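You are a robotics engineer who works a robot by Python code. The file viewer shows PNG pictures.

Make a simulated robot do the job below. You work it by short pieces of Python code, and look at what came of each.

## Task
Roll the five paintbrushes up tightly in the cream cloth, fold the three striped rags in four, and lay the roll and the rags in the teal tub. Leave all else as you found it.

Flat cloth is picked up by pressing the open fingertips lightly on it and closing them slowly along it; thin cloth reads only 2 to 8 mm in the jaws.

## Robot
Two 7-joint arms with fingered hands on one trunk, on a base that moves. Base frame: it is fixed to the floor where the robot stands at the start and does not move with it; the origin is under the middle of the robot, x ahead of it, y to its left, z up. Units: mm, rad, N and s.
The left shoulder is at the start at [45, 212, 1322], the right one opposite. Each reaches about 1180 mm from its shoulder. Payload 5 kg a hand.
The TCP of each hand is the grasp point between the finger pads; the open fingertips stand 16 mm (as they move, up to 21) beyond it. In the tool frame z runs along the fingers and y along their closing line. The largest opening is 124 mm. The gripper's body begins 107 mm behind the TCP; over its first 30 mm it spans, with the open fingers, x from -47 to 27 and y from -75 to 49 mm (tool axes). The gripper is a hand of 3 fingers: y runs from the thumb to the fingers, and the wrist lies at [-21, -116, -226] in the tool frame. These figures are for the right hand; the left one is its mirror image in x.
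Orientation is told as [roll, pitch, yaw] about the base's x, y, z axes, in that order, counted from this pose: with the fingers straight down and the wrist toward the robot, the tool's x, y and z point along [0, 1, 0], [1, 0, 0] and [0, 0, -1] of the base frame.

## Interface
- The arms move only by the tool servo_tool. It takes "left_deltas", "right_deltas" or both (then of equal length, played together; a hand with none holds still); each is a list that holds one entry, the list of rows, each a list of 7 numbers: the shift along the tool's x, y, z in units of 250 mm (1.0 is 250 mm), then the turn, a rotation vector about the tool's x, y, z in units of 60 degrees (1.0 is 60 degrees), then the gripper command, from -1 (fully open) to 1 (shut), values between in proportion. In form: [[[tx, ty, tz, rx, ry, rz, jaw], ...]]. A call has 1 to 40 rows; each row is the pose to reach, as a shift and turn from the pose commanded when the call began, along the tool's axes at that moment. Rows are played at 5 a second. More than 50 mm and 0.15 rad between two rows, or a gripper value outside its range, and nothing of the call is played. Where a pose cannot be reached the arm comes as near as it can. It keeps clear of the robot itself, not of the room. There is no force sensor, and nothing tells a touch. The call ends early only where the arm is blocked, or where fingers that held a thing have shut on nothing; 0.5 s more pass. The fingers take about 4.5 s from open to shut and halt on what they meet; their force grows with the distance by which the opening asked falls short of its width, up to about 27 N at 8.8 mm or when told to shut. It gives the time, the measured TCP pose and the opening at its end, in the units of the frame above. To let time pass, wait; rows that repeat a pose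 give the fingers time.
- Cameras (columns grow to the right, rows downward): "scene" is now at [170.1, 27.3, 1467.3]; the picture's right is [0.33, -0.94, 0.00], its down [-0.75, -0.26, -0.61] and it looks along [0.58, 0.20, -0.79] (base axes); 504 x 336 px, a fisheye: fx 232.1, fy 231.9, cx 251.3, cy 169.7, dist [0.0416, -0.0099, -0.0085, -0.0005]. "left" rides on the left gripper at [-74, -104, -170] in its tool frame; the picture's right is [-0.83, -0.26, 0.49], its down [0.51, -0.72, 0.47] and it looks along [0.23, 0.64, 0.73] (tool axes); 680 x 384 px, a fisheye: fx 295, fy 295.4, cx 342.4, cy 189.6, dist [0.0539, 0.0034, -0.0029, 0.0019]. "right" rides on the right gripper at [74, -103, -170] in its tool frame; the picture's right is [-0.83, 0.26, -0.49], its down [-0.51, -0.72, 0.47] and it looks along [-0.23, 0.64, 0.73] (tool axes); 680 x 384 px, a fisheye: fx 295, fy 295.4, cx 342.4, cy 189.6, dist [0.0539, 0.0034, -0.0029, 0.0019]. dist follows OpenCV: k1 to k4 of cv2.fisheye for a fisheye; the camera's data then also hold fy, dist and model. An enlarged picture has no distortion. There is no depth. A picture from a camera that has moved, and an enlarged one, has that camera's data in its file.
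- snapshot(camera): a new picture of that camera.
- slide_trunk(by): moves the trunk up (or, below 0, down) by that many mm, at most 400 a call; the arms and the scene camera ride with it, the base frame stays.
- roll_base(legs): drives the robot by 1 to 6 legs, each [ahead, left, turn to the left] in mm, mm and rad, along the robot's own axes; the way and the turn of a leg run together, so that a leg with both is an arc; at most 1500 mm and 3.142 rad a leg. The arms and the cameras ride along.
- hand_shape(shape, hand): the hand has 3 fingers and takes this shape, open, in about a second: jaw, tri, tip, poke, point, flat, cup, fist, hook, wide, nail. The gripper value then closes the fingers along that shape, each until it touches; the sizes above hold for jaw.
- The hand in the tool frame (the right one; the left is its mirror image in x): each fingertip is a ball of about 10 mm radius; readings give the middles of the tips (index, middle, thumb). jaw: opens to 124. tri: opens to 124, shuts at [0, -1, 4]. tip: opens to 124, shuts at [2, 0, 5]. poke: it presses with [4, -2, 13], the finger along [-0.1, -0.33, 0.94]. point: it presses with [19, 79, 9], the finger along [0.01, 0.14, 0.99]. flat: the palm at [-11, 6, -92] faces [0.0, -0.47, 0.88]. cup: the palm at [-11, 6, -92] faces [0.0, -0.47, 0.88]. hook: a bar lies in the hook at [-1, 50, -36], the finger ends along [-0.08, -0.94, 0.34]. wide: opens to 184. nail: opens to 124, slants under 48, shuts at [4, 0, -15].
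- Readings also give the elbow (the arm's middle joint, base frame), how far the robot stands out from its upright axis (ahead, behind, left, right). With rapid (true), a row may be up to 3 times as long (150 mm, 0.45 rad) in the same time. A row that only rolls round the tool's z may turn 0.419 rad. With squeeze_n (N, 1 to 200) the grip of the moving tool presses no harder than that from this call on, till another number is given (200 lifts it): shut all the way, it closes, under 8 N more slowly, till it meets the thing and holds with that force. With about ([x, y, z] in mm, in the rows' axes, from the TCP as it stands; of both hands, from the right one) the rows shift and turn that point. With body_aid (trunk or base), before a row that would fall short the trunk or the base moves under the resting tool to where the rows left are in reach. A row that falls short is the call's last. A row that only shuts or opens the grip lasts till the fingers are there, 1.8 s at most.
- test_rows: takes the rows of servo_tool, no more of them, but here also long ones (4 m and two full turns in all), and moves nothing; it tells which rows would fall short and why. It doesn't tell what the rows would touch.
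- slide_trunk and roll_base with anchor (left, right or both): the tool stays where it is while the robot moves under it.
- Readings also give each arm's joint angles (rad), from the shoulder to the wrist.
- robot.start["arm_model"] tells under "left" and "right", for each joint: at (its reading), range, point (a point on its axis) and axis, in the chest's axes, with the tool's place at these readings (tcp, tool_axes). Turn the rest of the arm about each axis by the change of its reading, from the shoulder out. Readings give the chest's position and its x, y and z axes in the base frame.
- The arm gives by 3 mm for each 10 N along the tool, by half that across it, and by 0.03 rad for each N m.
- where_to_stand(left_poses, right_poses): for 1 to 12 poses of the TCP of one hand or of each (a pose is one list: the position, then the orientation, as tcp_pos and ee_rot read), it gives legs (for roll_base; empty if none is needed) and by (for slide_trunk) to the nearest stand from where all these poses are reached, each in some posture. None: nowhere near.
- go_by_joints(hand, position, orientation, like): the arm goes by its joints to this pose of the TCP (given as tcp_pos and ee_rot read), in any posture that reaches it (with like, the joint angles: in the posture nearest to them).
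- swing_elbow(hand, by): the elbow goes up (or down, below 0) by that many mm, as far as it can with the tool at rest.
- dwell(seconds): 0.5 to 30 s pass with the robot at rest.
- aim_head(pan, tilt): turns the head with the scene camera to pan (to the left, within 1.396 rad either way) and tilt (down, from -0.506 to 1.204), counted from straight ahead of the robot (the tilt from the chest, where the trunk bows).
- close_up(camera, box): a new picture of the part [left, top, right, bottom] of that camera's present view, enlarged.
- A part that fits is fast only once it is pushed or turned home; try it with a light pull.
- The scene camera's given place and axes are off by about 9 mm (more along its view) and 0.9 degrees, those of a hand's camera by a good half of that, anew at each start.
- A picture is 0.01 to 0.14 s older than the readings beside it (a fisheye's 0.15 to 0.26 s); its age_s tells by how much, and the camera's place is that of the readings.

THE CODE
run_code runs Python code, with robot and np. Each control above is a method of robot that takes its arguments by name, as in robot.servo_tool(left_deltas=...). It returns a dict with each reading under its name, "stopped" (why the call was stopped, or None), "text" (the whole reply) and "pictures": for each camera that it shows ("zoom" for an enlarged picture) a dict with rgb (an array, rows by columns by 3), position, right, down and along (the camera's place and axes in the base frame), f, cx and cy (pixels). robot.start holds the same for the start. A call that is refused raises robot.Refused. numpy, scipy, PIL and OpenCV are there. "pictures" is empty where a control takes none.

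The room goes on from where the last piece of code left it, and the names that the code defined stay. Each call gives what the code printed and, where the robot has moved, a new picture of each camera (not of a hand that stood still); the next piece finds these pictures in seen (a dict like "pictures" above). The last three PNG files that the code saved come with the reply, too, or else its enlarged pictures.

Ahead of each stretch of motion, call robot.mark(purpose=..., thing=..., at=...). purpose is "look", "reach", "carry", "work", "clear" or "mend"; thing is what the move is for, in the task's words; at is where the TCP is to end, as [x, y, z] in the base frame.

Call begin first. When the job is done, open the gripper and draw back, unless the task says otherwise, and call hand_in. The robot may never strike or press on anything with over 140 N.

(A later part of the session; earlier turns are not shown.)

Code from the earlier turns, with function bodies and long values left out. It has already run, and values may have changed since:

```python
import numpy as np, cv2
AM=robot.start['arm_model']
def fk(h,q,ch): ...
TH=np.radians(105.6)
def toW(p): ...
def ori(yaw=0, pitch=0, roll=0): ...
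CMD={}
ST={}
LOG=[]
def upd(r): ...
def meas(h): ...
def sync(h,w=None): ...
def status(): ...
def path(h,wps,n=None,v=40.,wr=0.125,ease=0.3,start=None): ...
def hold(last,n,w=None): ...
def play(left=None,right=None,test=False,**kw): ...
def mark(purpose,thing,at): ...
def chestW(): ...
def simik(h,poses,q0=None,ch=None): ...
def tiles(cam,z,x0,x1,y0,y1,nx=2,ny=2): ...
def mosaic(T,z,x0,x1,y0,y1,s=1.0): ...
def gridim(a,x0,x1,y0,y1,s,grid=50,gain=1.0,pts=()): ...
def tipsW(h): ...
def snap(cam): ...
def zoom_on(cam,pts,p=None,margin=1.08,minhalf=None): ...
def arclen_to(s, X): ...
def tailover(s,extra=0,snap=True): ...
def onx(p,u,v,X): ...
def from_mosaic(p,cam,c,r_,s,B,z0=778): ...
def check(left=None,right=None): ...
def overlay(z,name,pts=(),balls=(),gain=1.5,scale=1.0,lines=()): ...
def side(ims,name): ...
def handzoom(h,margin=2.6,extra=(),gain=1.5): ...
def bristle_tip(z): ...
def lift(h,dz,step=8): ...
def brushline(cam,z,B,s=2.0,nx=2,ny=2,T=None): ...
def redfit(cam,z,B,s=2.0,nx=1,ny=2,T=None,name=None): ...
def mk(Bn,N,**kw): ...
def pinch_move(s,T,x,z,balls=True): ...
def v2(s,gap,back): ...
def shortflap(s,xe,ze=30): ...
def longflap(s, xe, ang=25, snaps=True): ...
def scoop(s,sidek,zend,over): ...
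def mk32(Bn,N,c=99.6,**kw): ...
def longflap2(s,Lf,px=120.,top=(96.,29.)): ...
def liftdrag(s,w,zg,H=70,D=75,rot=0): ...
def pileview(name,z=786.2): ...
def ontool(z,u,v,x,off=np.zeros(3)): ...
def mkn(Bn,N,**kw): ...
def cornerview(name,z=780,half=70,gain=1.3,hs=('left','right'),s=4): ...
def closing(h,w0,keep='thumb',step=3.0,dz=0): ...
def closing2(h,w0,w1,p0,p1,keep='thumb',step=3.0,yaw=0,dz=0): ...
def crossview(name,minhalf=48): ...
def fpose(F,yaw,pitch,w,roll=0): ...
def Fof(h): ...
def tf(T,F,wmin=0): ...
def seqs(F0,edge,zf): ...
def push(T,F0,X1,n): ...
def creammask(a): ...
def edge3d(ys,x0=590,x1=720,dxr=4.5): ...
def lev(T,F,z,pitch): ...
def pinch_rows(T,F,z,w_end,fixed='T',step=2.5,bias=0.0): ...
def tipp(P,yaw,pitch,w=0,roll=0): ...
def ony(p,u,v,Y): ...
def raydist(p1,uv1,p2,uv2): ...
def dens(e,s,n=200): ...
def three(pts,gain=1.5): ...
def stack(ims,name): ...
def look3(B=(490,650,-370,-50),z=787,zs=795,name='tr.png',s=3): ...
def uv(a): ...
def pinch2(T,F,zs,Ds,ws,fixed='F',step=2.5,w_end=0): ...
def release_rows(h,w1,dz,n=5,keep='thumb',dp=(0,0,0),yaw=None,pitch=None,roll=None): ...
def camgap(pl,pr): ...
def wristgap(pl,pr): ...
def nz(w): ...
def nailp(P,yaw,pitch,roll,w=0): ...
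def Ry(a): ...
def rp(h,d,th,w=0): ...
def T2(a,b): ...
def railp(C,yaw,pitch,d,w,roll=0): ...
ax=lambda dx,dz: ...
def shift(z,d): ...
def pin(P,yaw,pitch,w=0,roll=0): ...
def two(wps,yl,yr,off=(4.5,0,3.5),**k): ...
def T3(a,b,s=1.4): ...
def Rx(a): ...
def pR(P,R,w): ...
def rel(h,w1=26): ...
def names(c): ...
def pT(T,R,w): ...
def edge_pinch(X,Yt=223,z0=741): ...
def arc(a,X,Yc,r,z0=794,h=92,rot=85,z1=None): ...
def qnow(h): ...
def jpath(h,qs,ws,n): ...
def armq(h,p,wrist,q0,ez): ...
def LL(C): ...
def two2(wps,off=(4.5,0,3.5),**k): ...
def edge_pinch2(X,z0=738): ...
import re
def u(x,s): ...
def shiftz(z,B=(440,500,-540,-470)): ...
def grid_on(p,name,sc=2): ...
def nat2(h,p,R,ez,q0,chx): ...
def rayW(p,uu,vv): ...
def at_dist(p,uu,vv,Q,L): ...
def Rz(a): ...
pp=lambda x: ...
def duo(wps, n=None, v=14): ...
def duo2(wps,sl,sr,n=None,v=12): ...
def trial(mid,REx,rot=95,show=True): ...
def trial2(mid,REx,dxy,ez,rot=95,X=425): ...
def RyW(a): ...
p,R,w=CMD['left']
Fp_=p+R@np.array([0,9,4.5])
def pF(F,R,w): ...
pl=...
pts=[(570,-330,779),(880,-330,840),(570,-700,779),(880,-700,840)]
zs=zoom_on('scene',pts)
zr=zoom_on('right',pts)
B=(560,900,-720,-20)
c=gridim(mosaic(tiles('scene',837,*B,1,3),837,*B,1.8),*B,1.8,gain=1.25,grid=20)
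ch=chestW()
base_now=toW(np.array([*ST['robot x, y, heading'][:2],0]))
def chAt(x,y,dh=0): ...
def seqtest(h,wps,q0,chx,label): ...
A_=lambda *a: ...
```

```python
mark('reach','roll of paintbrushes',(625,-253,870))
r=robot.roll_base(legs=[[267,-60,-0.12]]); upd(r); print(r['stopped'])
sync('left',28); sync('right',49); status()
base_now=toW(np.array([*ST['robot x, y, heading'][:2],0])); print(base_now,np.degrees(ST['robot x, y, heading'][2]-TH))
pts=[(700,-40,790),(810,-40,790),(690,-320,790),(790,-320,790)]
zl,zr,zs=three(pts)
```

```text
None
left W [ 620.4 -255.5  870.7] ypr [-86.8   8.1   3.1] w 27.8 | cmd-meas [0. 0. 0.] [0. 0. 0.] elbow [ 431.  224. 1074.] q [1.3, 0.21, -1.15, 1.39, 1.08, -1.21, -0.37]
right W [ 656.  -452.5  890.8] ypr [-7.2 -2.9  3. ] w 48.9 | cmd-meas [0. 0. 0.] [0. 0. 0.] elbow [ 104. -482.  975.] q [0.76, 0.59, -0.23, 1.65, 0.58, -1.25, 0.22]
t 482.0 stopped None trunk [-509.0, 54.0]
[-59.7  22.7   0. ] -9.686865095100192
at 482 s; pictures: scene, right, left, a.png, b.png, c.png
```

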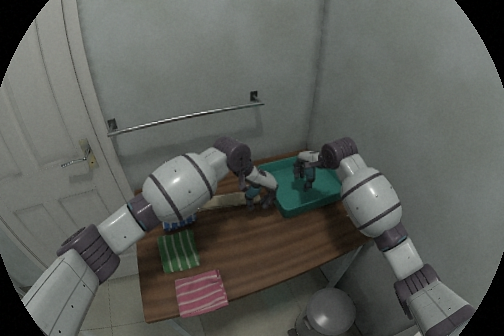

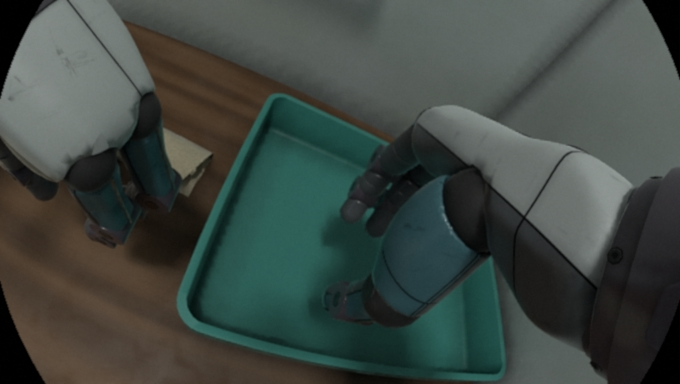

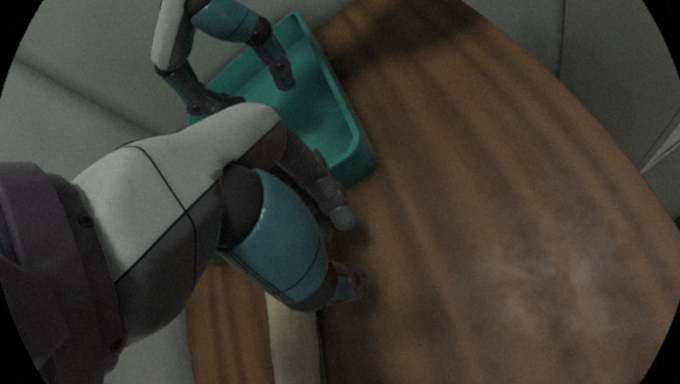

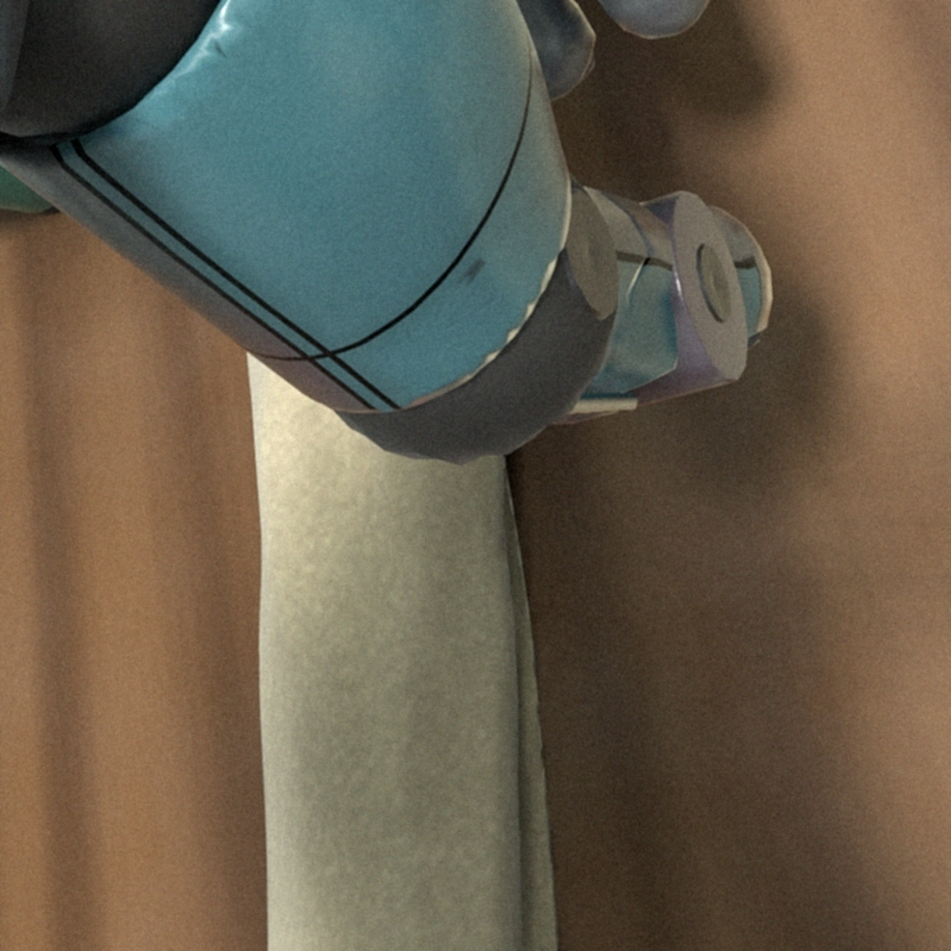

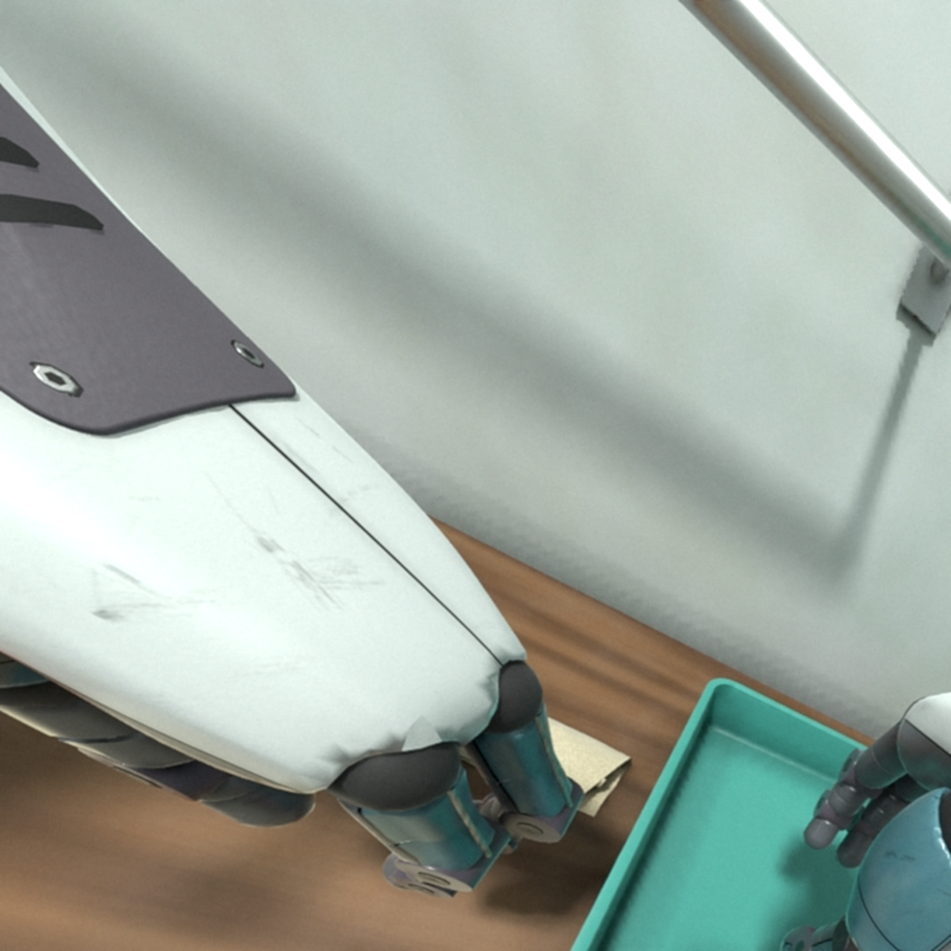

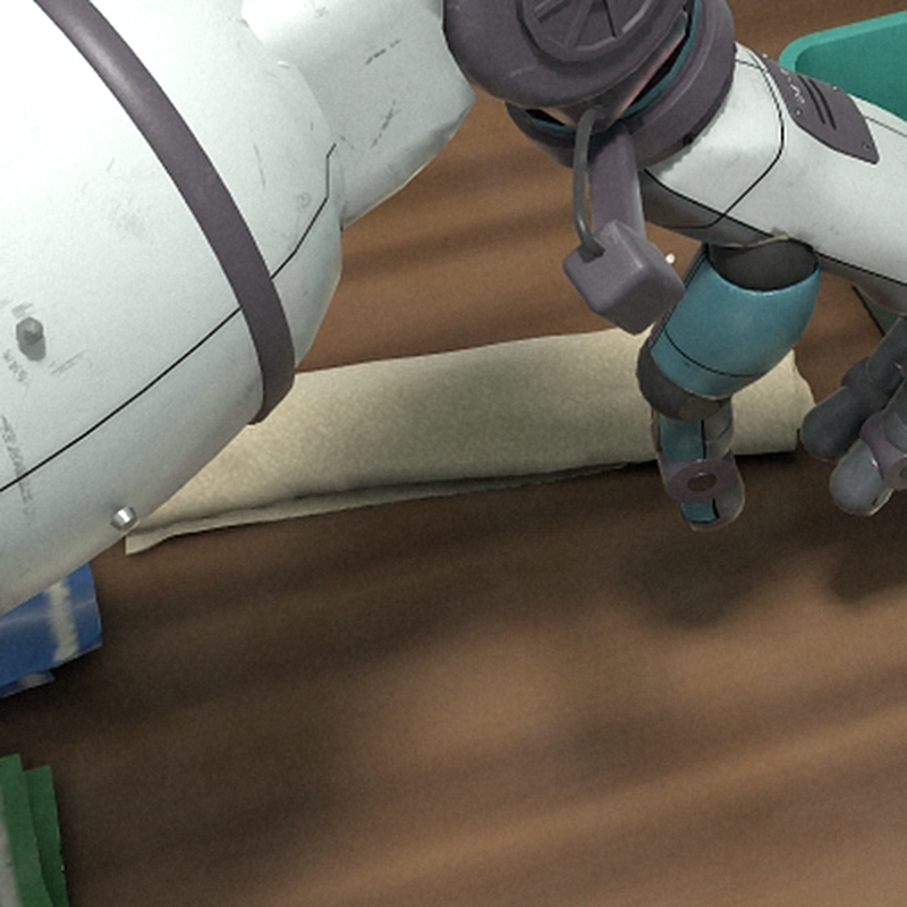

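```python
B=(570,890,-710,-320)
Tt=tiles('right',810,*B,2,2)
side([gridim(mosaic(Tt,z,*B,2),*B,2,gain=1.4,grid=20) for z in (839,784)],'a.png')
TUBR=Tt; srT=snap('right'); slT=snap('left'); ssT=snap('scene')
mark('reach','roll of paintbrushes',(762,-118,840))
r=robot.hand_shape(shape='nail',hand='left'); upd(r); sync('left',124)
r=robot.hand_shape(shape='nail',hand='right'); upd(r); sync('right',124); status()
RLr=ori(-16,-1,-11); RRr=ori(0,-1,5)
pl=path('left',[[A_(700,-150,875),ori(-45,2,-6),90],[A_(762,-116,842),RLr,66]],n=16)
pr=path('right',[[A_(700,-380,890),ori(-4,-2,4),100],[A_(735,-290,870),RRr,80],[A_(748,-248,845),RRr,66]],n=16)
check(pl,pr); print([round(camgap([a],[b])) for a,b in zip(pl,pr)],round(wristgap(pl,pr)))
```

```text
left W [ 620.9 -255.5  869.9] ypr [-86.8   8.1   3.1] w 119.1 | cmd-meas [ 0.1 -0.   0. ] [0. 0. 0.] elbow [ 431.  224. 1074.] q [1.3, 0.21, -1.15, 1.39, 1.08, -1.21, -0.37]
right W [ 656.4 -452.8  890.1] ypr [-7.2 -2.8  3. ] w 117.9 | cmd-meas [0. 0. 0.] [0. 0. 0.] elbow [ 104. -482.  974.] q [0.76, 0.59, -0.23, 1.65, 0.58, -1.25, 0.22]
t 483.8 stopped None trunk [-509.0, 54.0]
left rows 16 err 0.2 0.001 elbow min [ 377.  230. 1014.] max [ 430.  323. 1073.] end [ 377.  313. 1014.] margin [1.67, 0.62, 1.42, 1.01, 1.79, 0.8, 2.25]
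right rows 16 err 0.3 0.0 elbow min [ 108. -479.  960.] max [ 206. -369.  974.] end [ 206. -369.  960.] margin [1.92, 0.71, 2.12, 0.87, 2.28, 0.73, 2.74]
[195, 195, 194, 192, 187, 181, 173, 163, 152, 139, 125, 110, 94, 79, 69, 64] 269
at 484 s; pictures: scene, right, left, a.png
```

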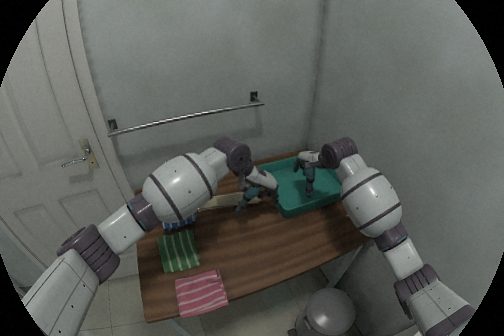

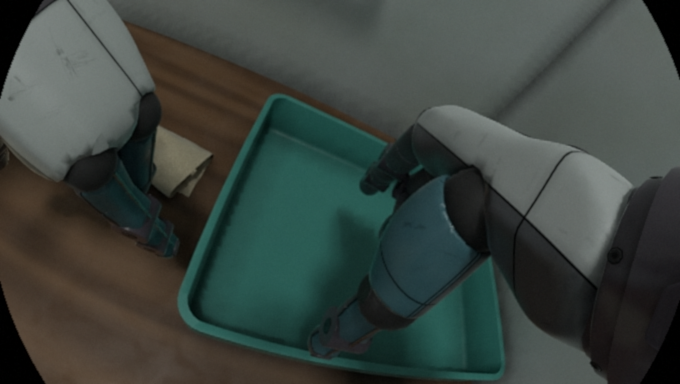

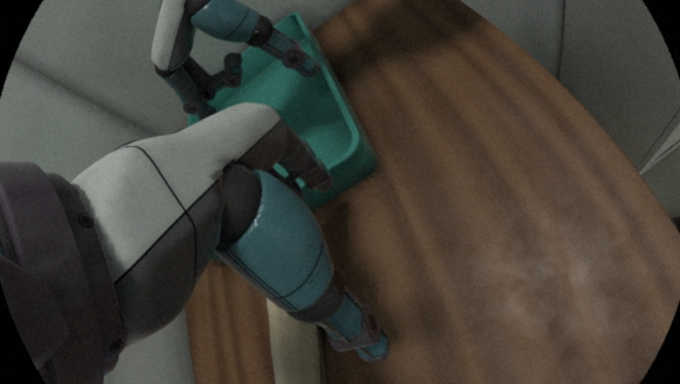

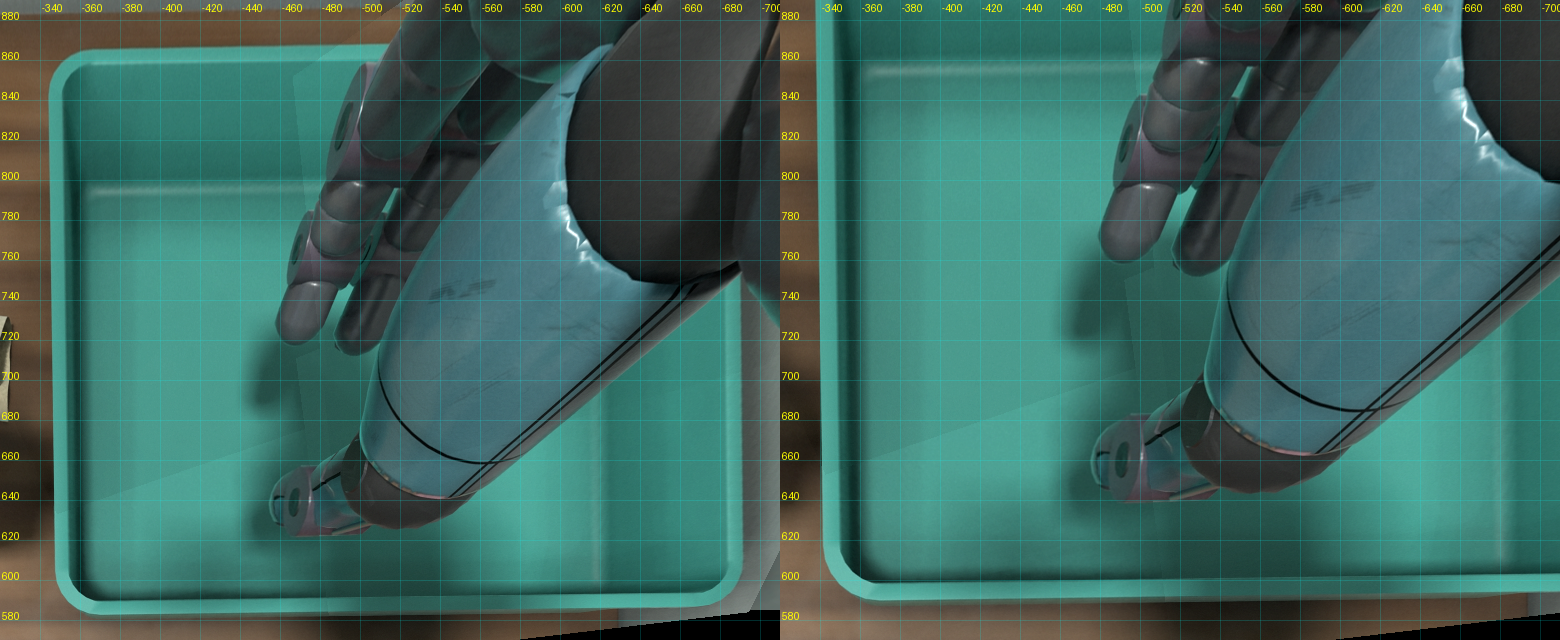

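```python
r=play(left=pl,right=pr); status(); print(tipsW('left').round(1),tipsW('right').round(1))
B=(680,830,-330,-30)
look3(B,z=792,zs=792,s=3)
side([overlay(zoom_on('left',[(738,-300,792)],minhalf=30),None,gain=1.6),overlay(zoom_on('right',[(772,-60,792)],minhalf=30),None,gain=1.6)],'a.png')
```

```text
left W [ 762.1 -115.9  841.8] ypr [-16.1  -0.7 -11.2] w 69.5 | cmd-meas [-0.1 -0.1  0.2] [ 0.1 -0.4  0.1] elbow [ 376.  310. 1012.] q [1.09, 0.36, -0.87, 1.44, 0.52, -1.1, 0.74]
right W [ 747.6 -248.1  845.7] ypr [-0.2 -1.   4.9] w 68.8 | cmd-meas [ 0.4  0.1 -0.7] [0.1 0.  0.2] elbow [ 205. -368.  959.] q [0.91, 0.31, -0.44, 1.46, 0.43, -1.22, 0.26]
t 489.5 stopped None trunk [-509.0, 54.0]
[[ 791.4 -125.   841.9]
 [ 763.4  -90.9  897.8]
 [ 728.9 -107.9  838.1]] [[ 781.8 -247.6  845.9]
 [ 741.6 -267.3  904.8]
 [ 711.1 -246.4  843. ]]
at 489 s; pictures: scene, right, left, tr.png, a.png
```

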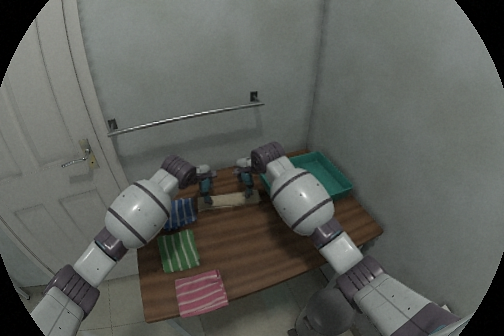

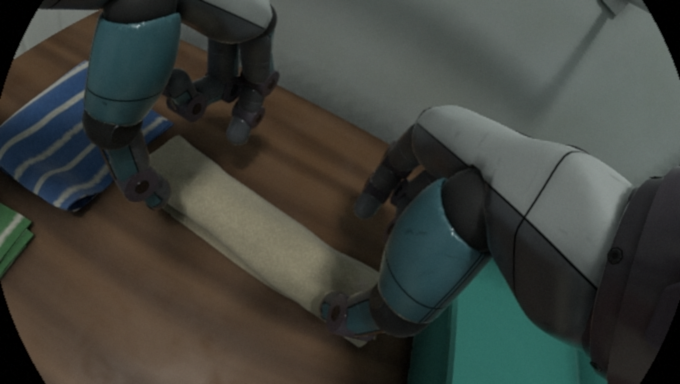

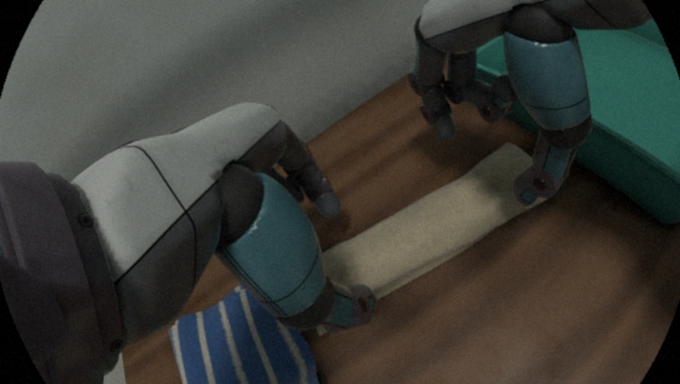

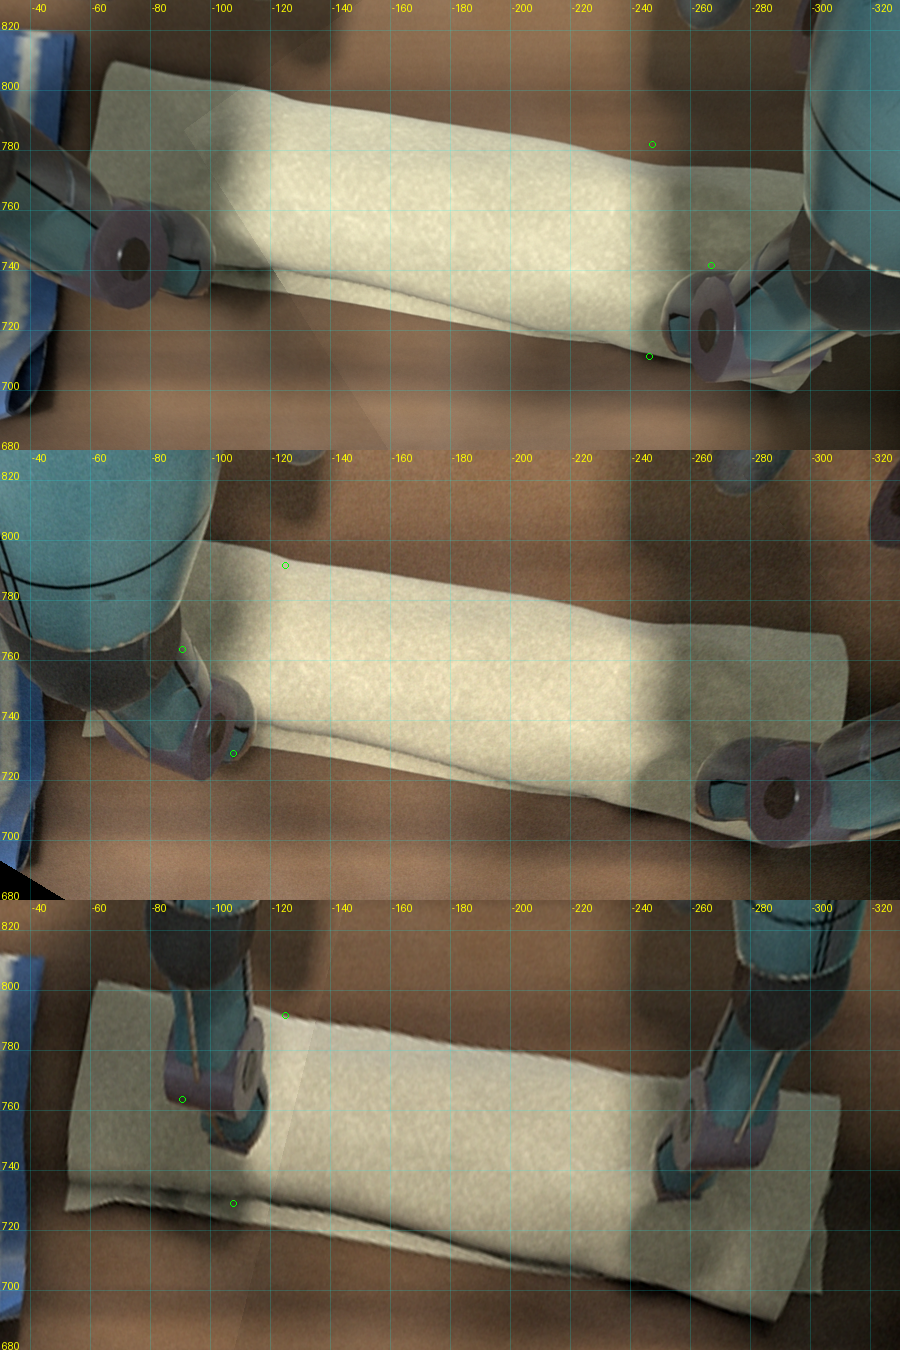

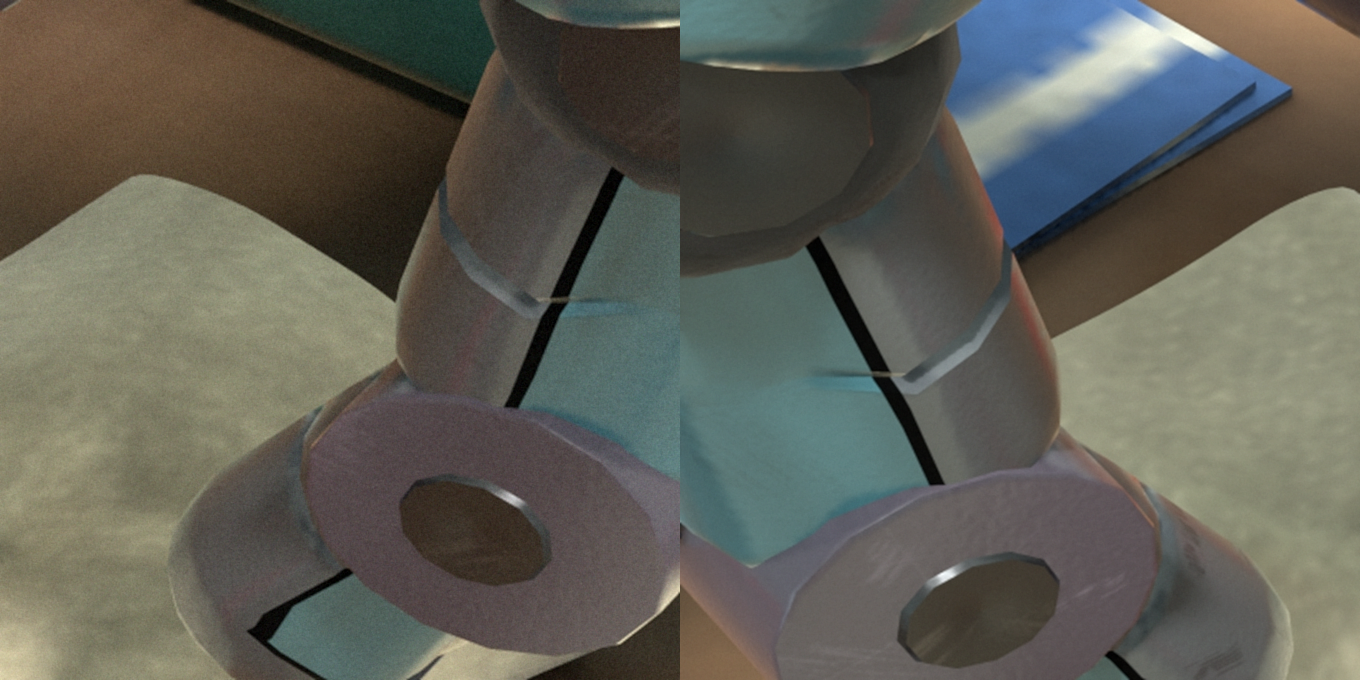

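```python
print(ST['left_fingertips'],ST['right_fingertips'])
r=robot.snapshot(camera='left'); print({k:r[k] for k in r if 'finger' in k or 'width' in k or k=='time'}); print(r['text'][:300])
for i,t in enumerate(LOG):
    t=str(t); s=re.search(r'left_shape: (\w+)',t)
    if s and s.group(1)=='nail':
        g=lambda k: re.search(k+r': (\[.*?\]|[\d.]+)',t).group(1)
        print(i,g('time'),eval(g('left_tcp_pos'))[2],g('left_grip_width'),re.search(r'left_fingertips: (.*)',t).group(1))
zl=zoom_on('left',list(tipsW('left')[[0,2]]),margin=2.0); zr=zoom_on('right',list(tipsW('right')[[0,2]]),margin=2.0)
overlay(zl,'a.png',gain=1.6,scale=1.2,balls=tipsW('left')); overlay(zr,'b.png',gain=1.6,scale=1.2,balls=tipsW('right'))
```

```text
[[-0.6, 30.7, 0.4], [13.0, -5.0, -59.7], [-0.9, -34.2, 3.5]] [[0.6, 34.2, 0.5], [-14.0, -4.9, -60.6], [1.4, -36.6, 2.2]]
{}
taken
1 28.8 826.0 28.6 [[-4.5, 23.7, -14.1], [13.1, -3.7, -56.6], [-2.7, -25.5, -16.6]]
2 31.6 776.0 26.6 [[-5.4, 22.5, -14.9], [13.1, -5.6, -56.5], [-2.7, -22.6, -17.2]]
3 32.9 775.4 25.3 [[-4.8, 22.1, -14.3], [13.1, -5.6, -56.5], [-2.7, -22.6, -17.2]]
4 35.0 775.0 7.2 [[-5.6, 12.0, -15.8], [12.1, -4.5, -68.2], [-3.3, -15.5, -17.5]]
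5 39.6 840.4 6.8 [[-5.6, 12.0, -15.8], [12.1, -4.5, -68.2], [-3.3, -15.5, -17.5]]
6 42.2 840.5 6.8 [[-5.6, 12.0, -15.8], [12.1, -4.5, -68.2], [-3.3, -15.5, -17.5]]
7 46.0 797.4 6.8 [[-5.6, 12.0, -15.8], [12.1, -4.5, -68.2], [-3.3, -15.5, -17.5]]
8 47.9 792.6 21.0 [[-5.0, 21.6, -13.9], [13.1, -4.7, -58.1], [-2.4, -22.3, -17.3]]
9 53.7 813.5 24.8 [[-4.9, 22.8, -14.3], [13.1, -4.6, -56.6], [-2.7, -23.6, -16.6]]
10 55.6 776.0 24.8 [[-5.1, 21.8, -14.5], [13.1, -4.6, -56.6], [-2.7, -23.6, -16.6]]
11 57.5 776.0 6.8 [[-5.7, 10.0, -14.4], [13.7, -4.5, -66.1], [-3.3, -16.4, -17.3]]
12 61.9 835.8 4.6 [[-6.6, 10.8, -14.1], [12.9, -4.2, -68.1], [-2.8, -14.7, -15.9]]
13 63.9 835.7 4.6 [[-6.6, 10.8, -14.1], [12.9, -4.2, -68.1], [-2.8, -14.7, -15.9]]
14 67.7 804.0 4.8 [[-6.6, 10.8, -14.1], [12.9, -4.2, -68.1], [-2.8, -15.7, -16.7]]
15 69.7 791.8 20.6 [[-4.9, 20.6, -14.6], [12.5, -4.1, -57.6], [-2.4, -22.1, -16.7]]
16 73.1 801.5 23.8 [[-4.8, 23.2, -13.9], [12.5, -4.1, -57.6], [-2.9, -22.8, -15.4]]
17 75.4 776.4 24.3 [[-5.2, 21.7, -13.9], [12.5, -4.1, -57.6], [-2.9, -22.8, -15.4]]
18 77.3 775.8 6.8 [[-6.5, 11.7, -15.6], [12.7, -4.4, -66.1], [-3.3, -15.9, -17.3]]
19 81.2 802.8 6.8 [[-6.5, 11.7, -15.6], [11.6, -4.2, -67.7], [-3.3, -15.9, -17.3]]
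20 83.7 791.4 18.8 [[-5.6, 20.1, -13.7], [12.7, -5.6, -56.4], [-1.7, -20.2, -16.1]]
21 85.8 836.0 49.6 [[-3.0, 33.8, -13.4], [12.7, -5.6, -56.4], [-3.2, -34.8, -14.7]]
30 109.9 778.8 25.9 [[-5.4, 21.0, -15.1], [12.3, -4.1, -58.6], [-2.6, -23.8, -16.0]]
31 111.8 778.9 4.6 [[-6.2, 10.4, -14.0], [13.0, -3.4, -65.4], [-3.1, -16.4, -16.2]]
32 114.2 805.9 4.6 [[-6.2, 10.4, -14.0], [12.5, -2.9, -69.5], [-3.1, -16.4, -16.2]]
33 115.4 798.0 4.6 [[-6.2, 10.4, -14.0], [12.5, -2.9, -69.5], [-3.1, -16.4, -16.2]]
34 117.7 797.4 17.2 [[-4.5, 18.6, -15.1], [13.2, -4.2, -56.6], [-3.5, -20.6, -16.4]]
35 119.8 838.2 49.4 [[-2.7, 35.0, -13.4], [13.2, -4.2, -56.6], [-2.8, -36.4, -14.7]]
36 121.6 805.9 26.7 [[-4.7, 22.0, -15.2], [12.6, -3.8, -58.0], [-2.7, -23.4, -16.5]]
37 123.5 780.3 24.8 [[-4.7, 22.0, -15.2], [13.2, -5.0, -56.3], [-2.8, -22.3, -16.9]]
38 125.4 780.0 4.0 [[-5.5, 10.7, -13.6], [12.8, -4.8, -64.2], [-1.4, -15.9, -16.0]]
39 127.5 808.1 4.0 [[-5.5, 10.7, -13.6], [13.8, -4.5, -67.3], [-2.6, -16.5, -16.2]]
40 129.2 799.8 4.0 [[-5.5, 10.7, -13.6], [13.8, -4.5, -67.3], [-2.6, -16.5, -16.2]]
41 131.2 791.3 19.9 [[-5.5, 19.6, -14.7], [13.5, -4.0, -56.3], [-1.8, -20.5, -16.4]]
42 132.5 837.6 39.8 [[-4.1, 30.0, -14.8], [13.8, -4.8, -57.7], [-3.8, -30.2, -16.3]]
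84 250.5 824.1 63.8 [[-0.8, 40.8, -1.9], [13.2, -4.0, -56.5], [1.0, -43.8, -1.6]]
85 254.6 778.4 50.2 [[-3.2, 32.4, -13.0], [12.5, -3.3, -71.0], [-2.5, -33.3, -14.1]]
86 259.6 794.0 19.1 [[-5.2, 18.9, -13.5], [12.8, -3.2, -67.0], [-3.0, -19.4, -17.0]]
87 263.2 853.2 10.7 [[-5.9, 14.6, -15.2], [12.9, -2.9, -71.2], [-3.8, -14.9, -16.1]]
88 275.0 804.5 9.8 [[-5.2, 14.1, -14.2], [12.9, -2.9, -71.2], [-4.3, -15.1, -17.4]]
89 277.6 789.5 9.4 [[-4.4, 15.2, -15.5], [12.9, -2.9, -71.2], [-4.3, -15.1, -17.4]]
90 283.3 868.5 63.4 [[0.0, 40.6, -1.6], [12.8, -3.4, -56.0], [-0.6, -43.3, -3.3]]
133 489.5 841.8 69.5 [[-0.6, 30.7, 0.4], [13.0, -5.0, -59.7], [-0.9, -34.2, 3.5]]
at 489 s; pictures: a.png, b.png
```

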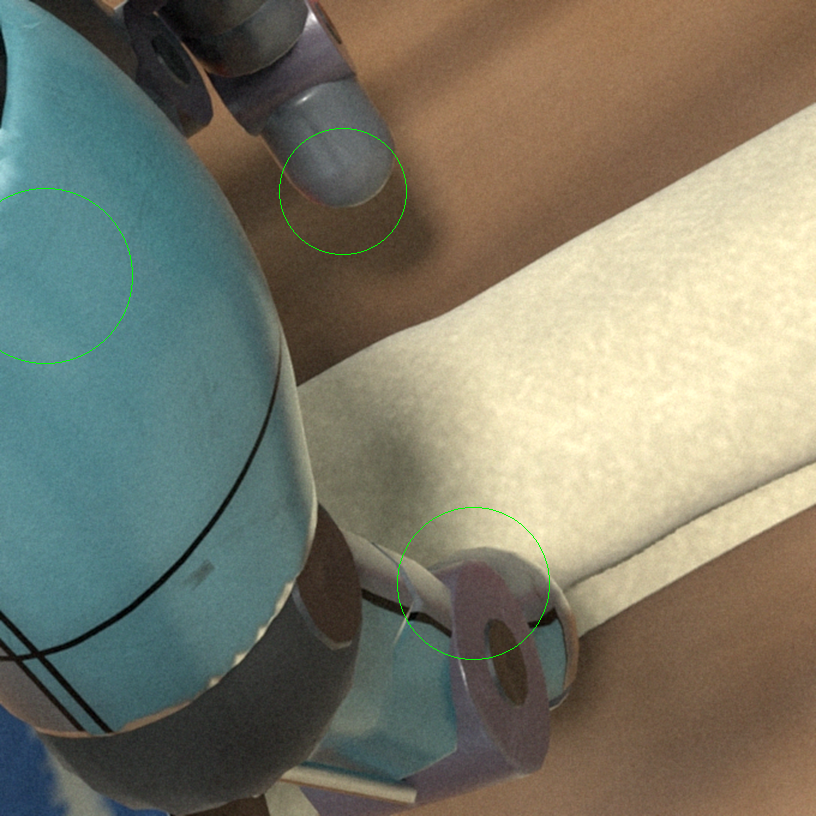

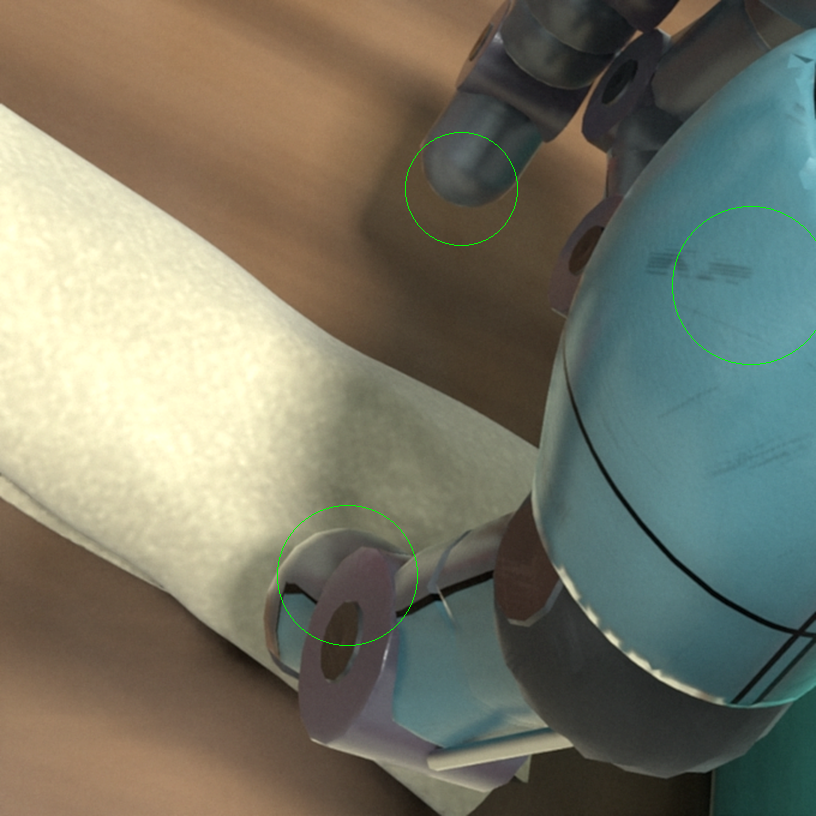

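```python
CLc=A_(765,-116,0); CRc=A_(743,-248,0)
pl=path('left',[[CLc+[0,0,820],RLr,73],[CLc+[0,0,796],RLr,73]],n=7)
pr=path('right',[[CRc+[0,0,823],RRr,73],[CRc+[0,0,798.5],RRr,73]],n=7)
check(pl,pr); print(round(camgap(pl,pr)))
mark('reach','roll of paintbrushes',pl[-1][0])
r=play(left=pl,right=pr); status(); print(tipsW('left').round(1),tipsW('right').round(1))
crossview('a.png',minhalf=62)
side([handzoom('left',2.0),handzoom('right',2.0)],'b.png')
```

```text
left rows 7 err 0.1 0.0 elbow min [ 366.  303. 1000.] max [ 375.  310. 1011.] end [ 366.  303. 1000.] margin [1.88, 0.75, 1.68, 1.08, 2.35, 0.92, 2.26]
right rows 7 err 0.1 0.0 elbow min [ 192. -368.  948.] max [ 204. -363.  958.] end [ 192. -363.  948.] margin [2.02, 0.7, 2.12, 1.05, 2.43, 0.79, 2.74]
65
left W [ 764.5 -115.7  797.5] ypr [-16.1  -0.6 -11.1] w 72.8 | cmd-meas [ 0.5 -0.3 -1.5] [ 0.  -0.4  0.1] elbow [ 369.  304. 1002.] q [1.06, 0.35, -0.9, 1.36, 0.5, -1.02, 0.73]
right W [ 742.6 -247.6  799.3] ypr [-0.3 -1.   4.9] w 71.5 | cmd-meas [ 0.4 -0.4 -0.8] [0.1 0.  0.3] elbow [ 192. -362.  947.] q [0.87, 0.3, -0.45, 1.42, 0.41, -1.14, 0.25]
t 491.4 stopped None trunk [-509.0, 54.0]
[[ 808.2 -128.8  793.7]
 [ 766.6  -91.8  851.6]
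 [ 717.1 -103.6  793. ]] [[ 788.4 -246.6  794.9]
 [ 738.2 -266.   855.5]
 [ 695.8 -247.2  794.9]]
at 491 s; pictures: scene, right, left, a.png, b.png
```

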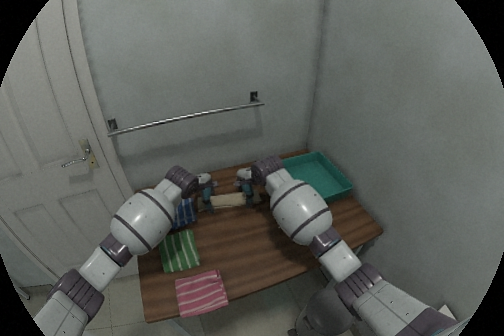

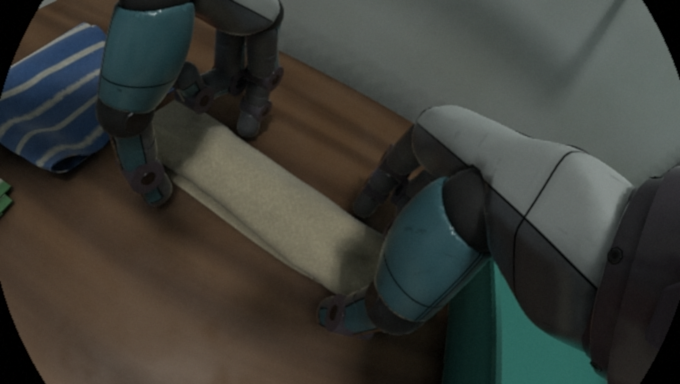

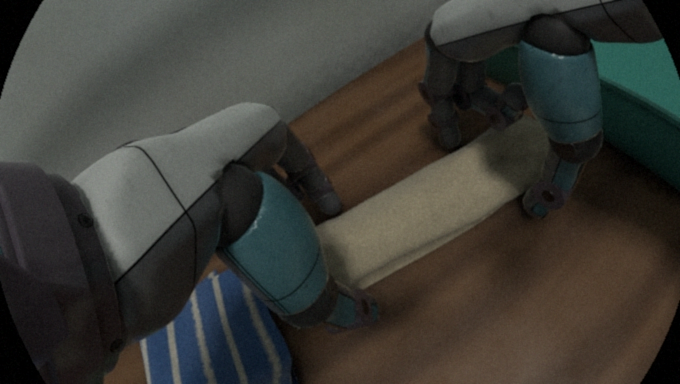

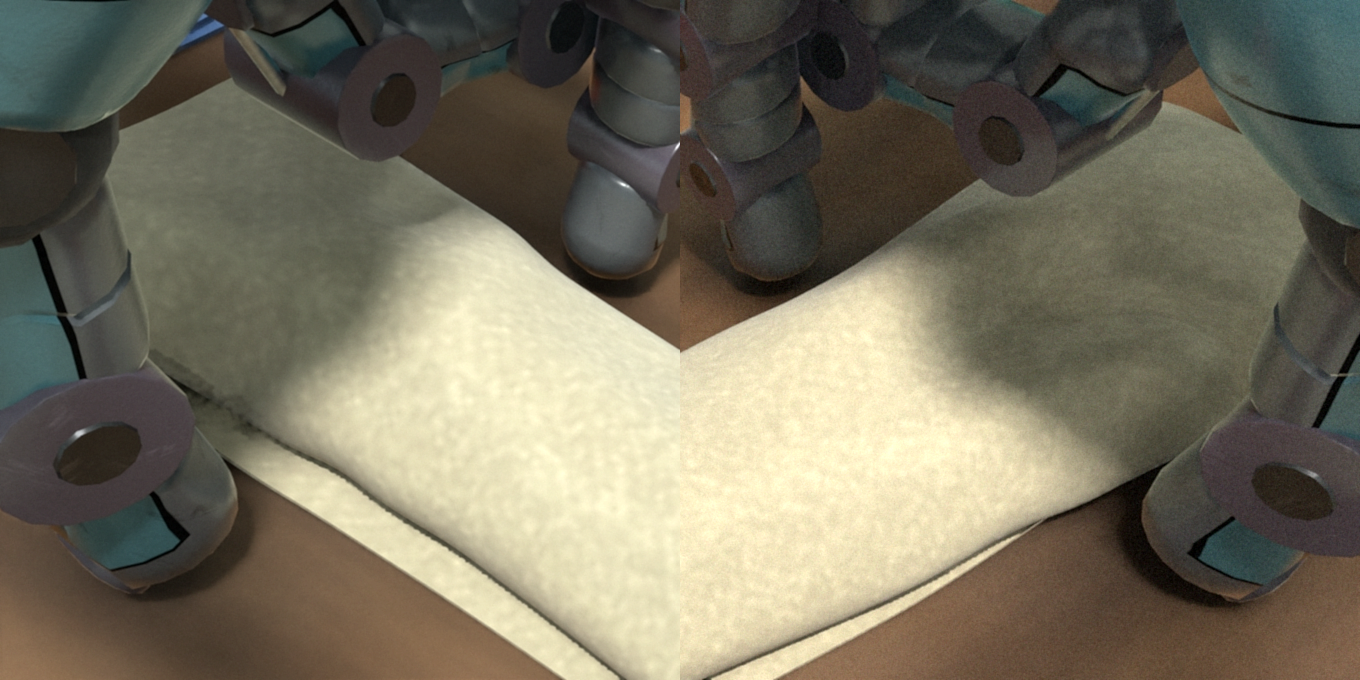

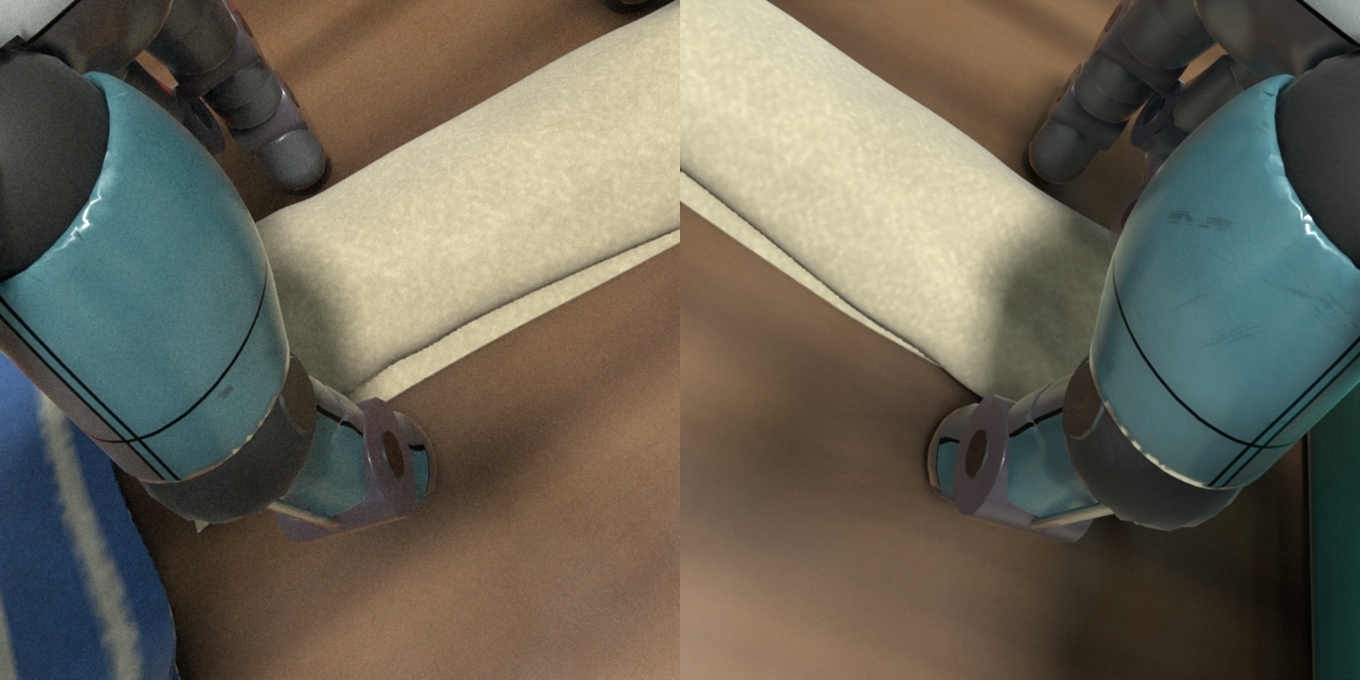

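```python
def nz2(w): return float(np.interp(w,[25,40,50,57,64,73],[775.9,776.1,778.3,783.7,790.0,795.3]))
wsq=[70,67,64,61,58,55,52,49,46,42,38,34,34,34]
wl=[73]+wsq[:-1]
pl=[[CLc+[-1.0*min(1,k/6),0,nz2((a+b)/2)],RLr,a] for k,(a,b) in enumerate(zip(wsq,wl))]
pr=[[CRc+[0,0,nz2((a+b)/2)+2.6],RRr,a] for k,(a,b) in enumerate(zip(wsq,wl))]
mark('reach','roll of paintbrushes',pl[-1][0])
r=play(left=pl,right=pr,squeeze_n=8); status(); print(tipsW('left').round(1),tipsW('right').round(1))
crossview('a.png',minhalf=62)
side([handzoom('left',3.0),handzoom('right',3.0)],'b.png')
zs=zoom_on('scene',[(720,-40,790),(810,-40,790),(690,-320,790),(790,-320,790)]); overlay(zs,'c.png',gain=1.3,scale=1.8)
```

```text
left W [ 760.9 -115.7  796. ] ypr [-16.3  -0.5 -11. ] w 71.5 | cmd-meas [  3.1  -0.3 -20. ] [-0.2 -0.5  0.3] elbow [ 369.  300. 1001.] q [1.06, 0.34, -0.89, 1.35, 0.51, -1.02, 0.71]
right W [ 740.6 -247.3  797.6] ypr [-0.3 -0.1  4.7] w 70.5 | cmd-meas [  2.4  -0.7 -19. ] [ 0.3 -0.9  0.3] elbow [ 198. -360.  950.] q [0.88, 0.29, -0.45, 1.39, 0.42, -1.15, 0.24]
t 494.3 stopped None trunk [-509.0, 54.0]
[[ 797.7 -127.5  791.1]
 [ 765.5  -89.9  863.1]
 [ 722.6 -104.7  793.4]] [[ 777.2 -246.5  794.4]
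 [ 737.4 -266.   866.9]
 [ 698.  -247.   796.2]]
at 494 s; pictures: scene, left, a.png, b.png, c.png
```

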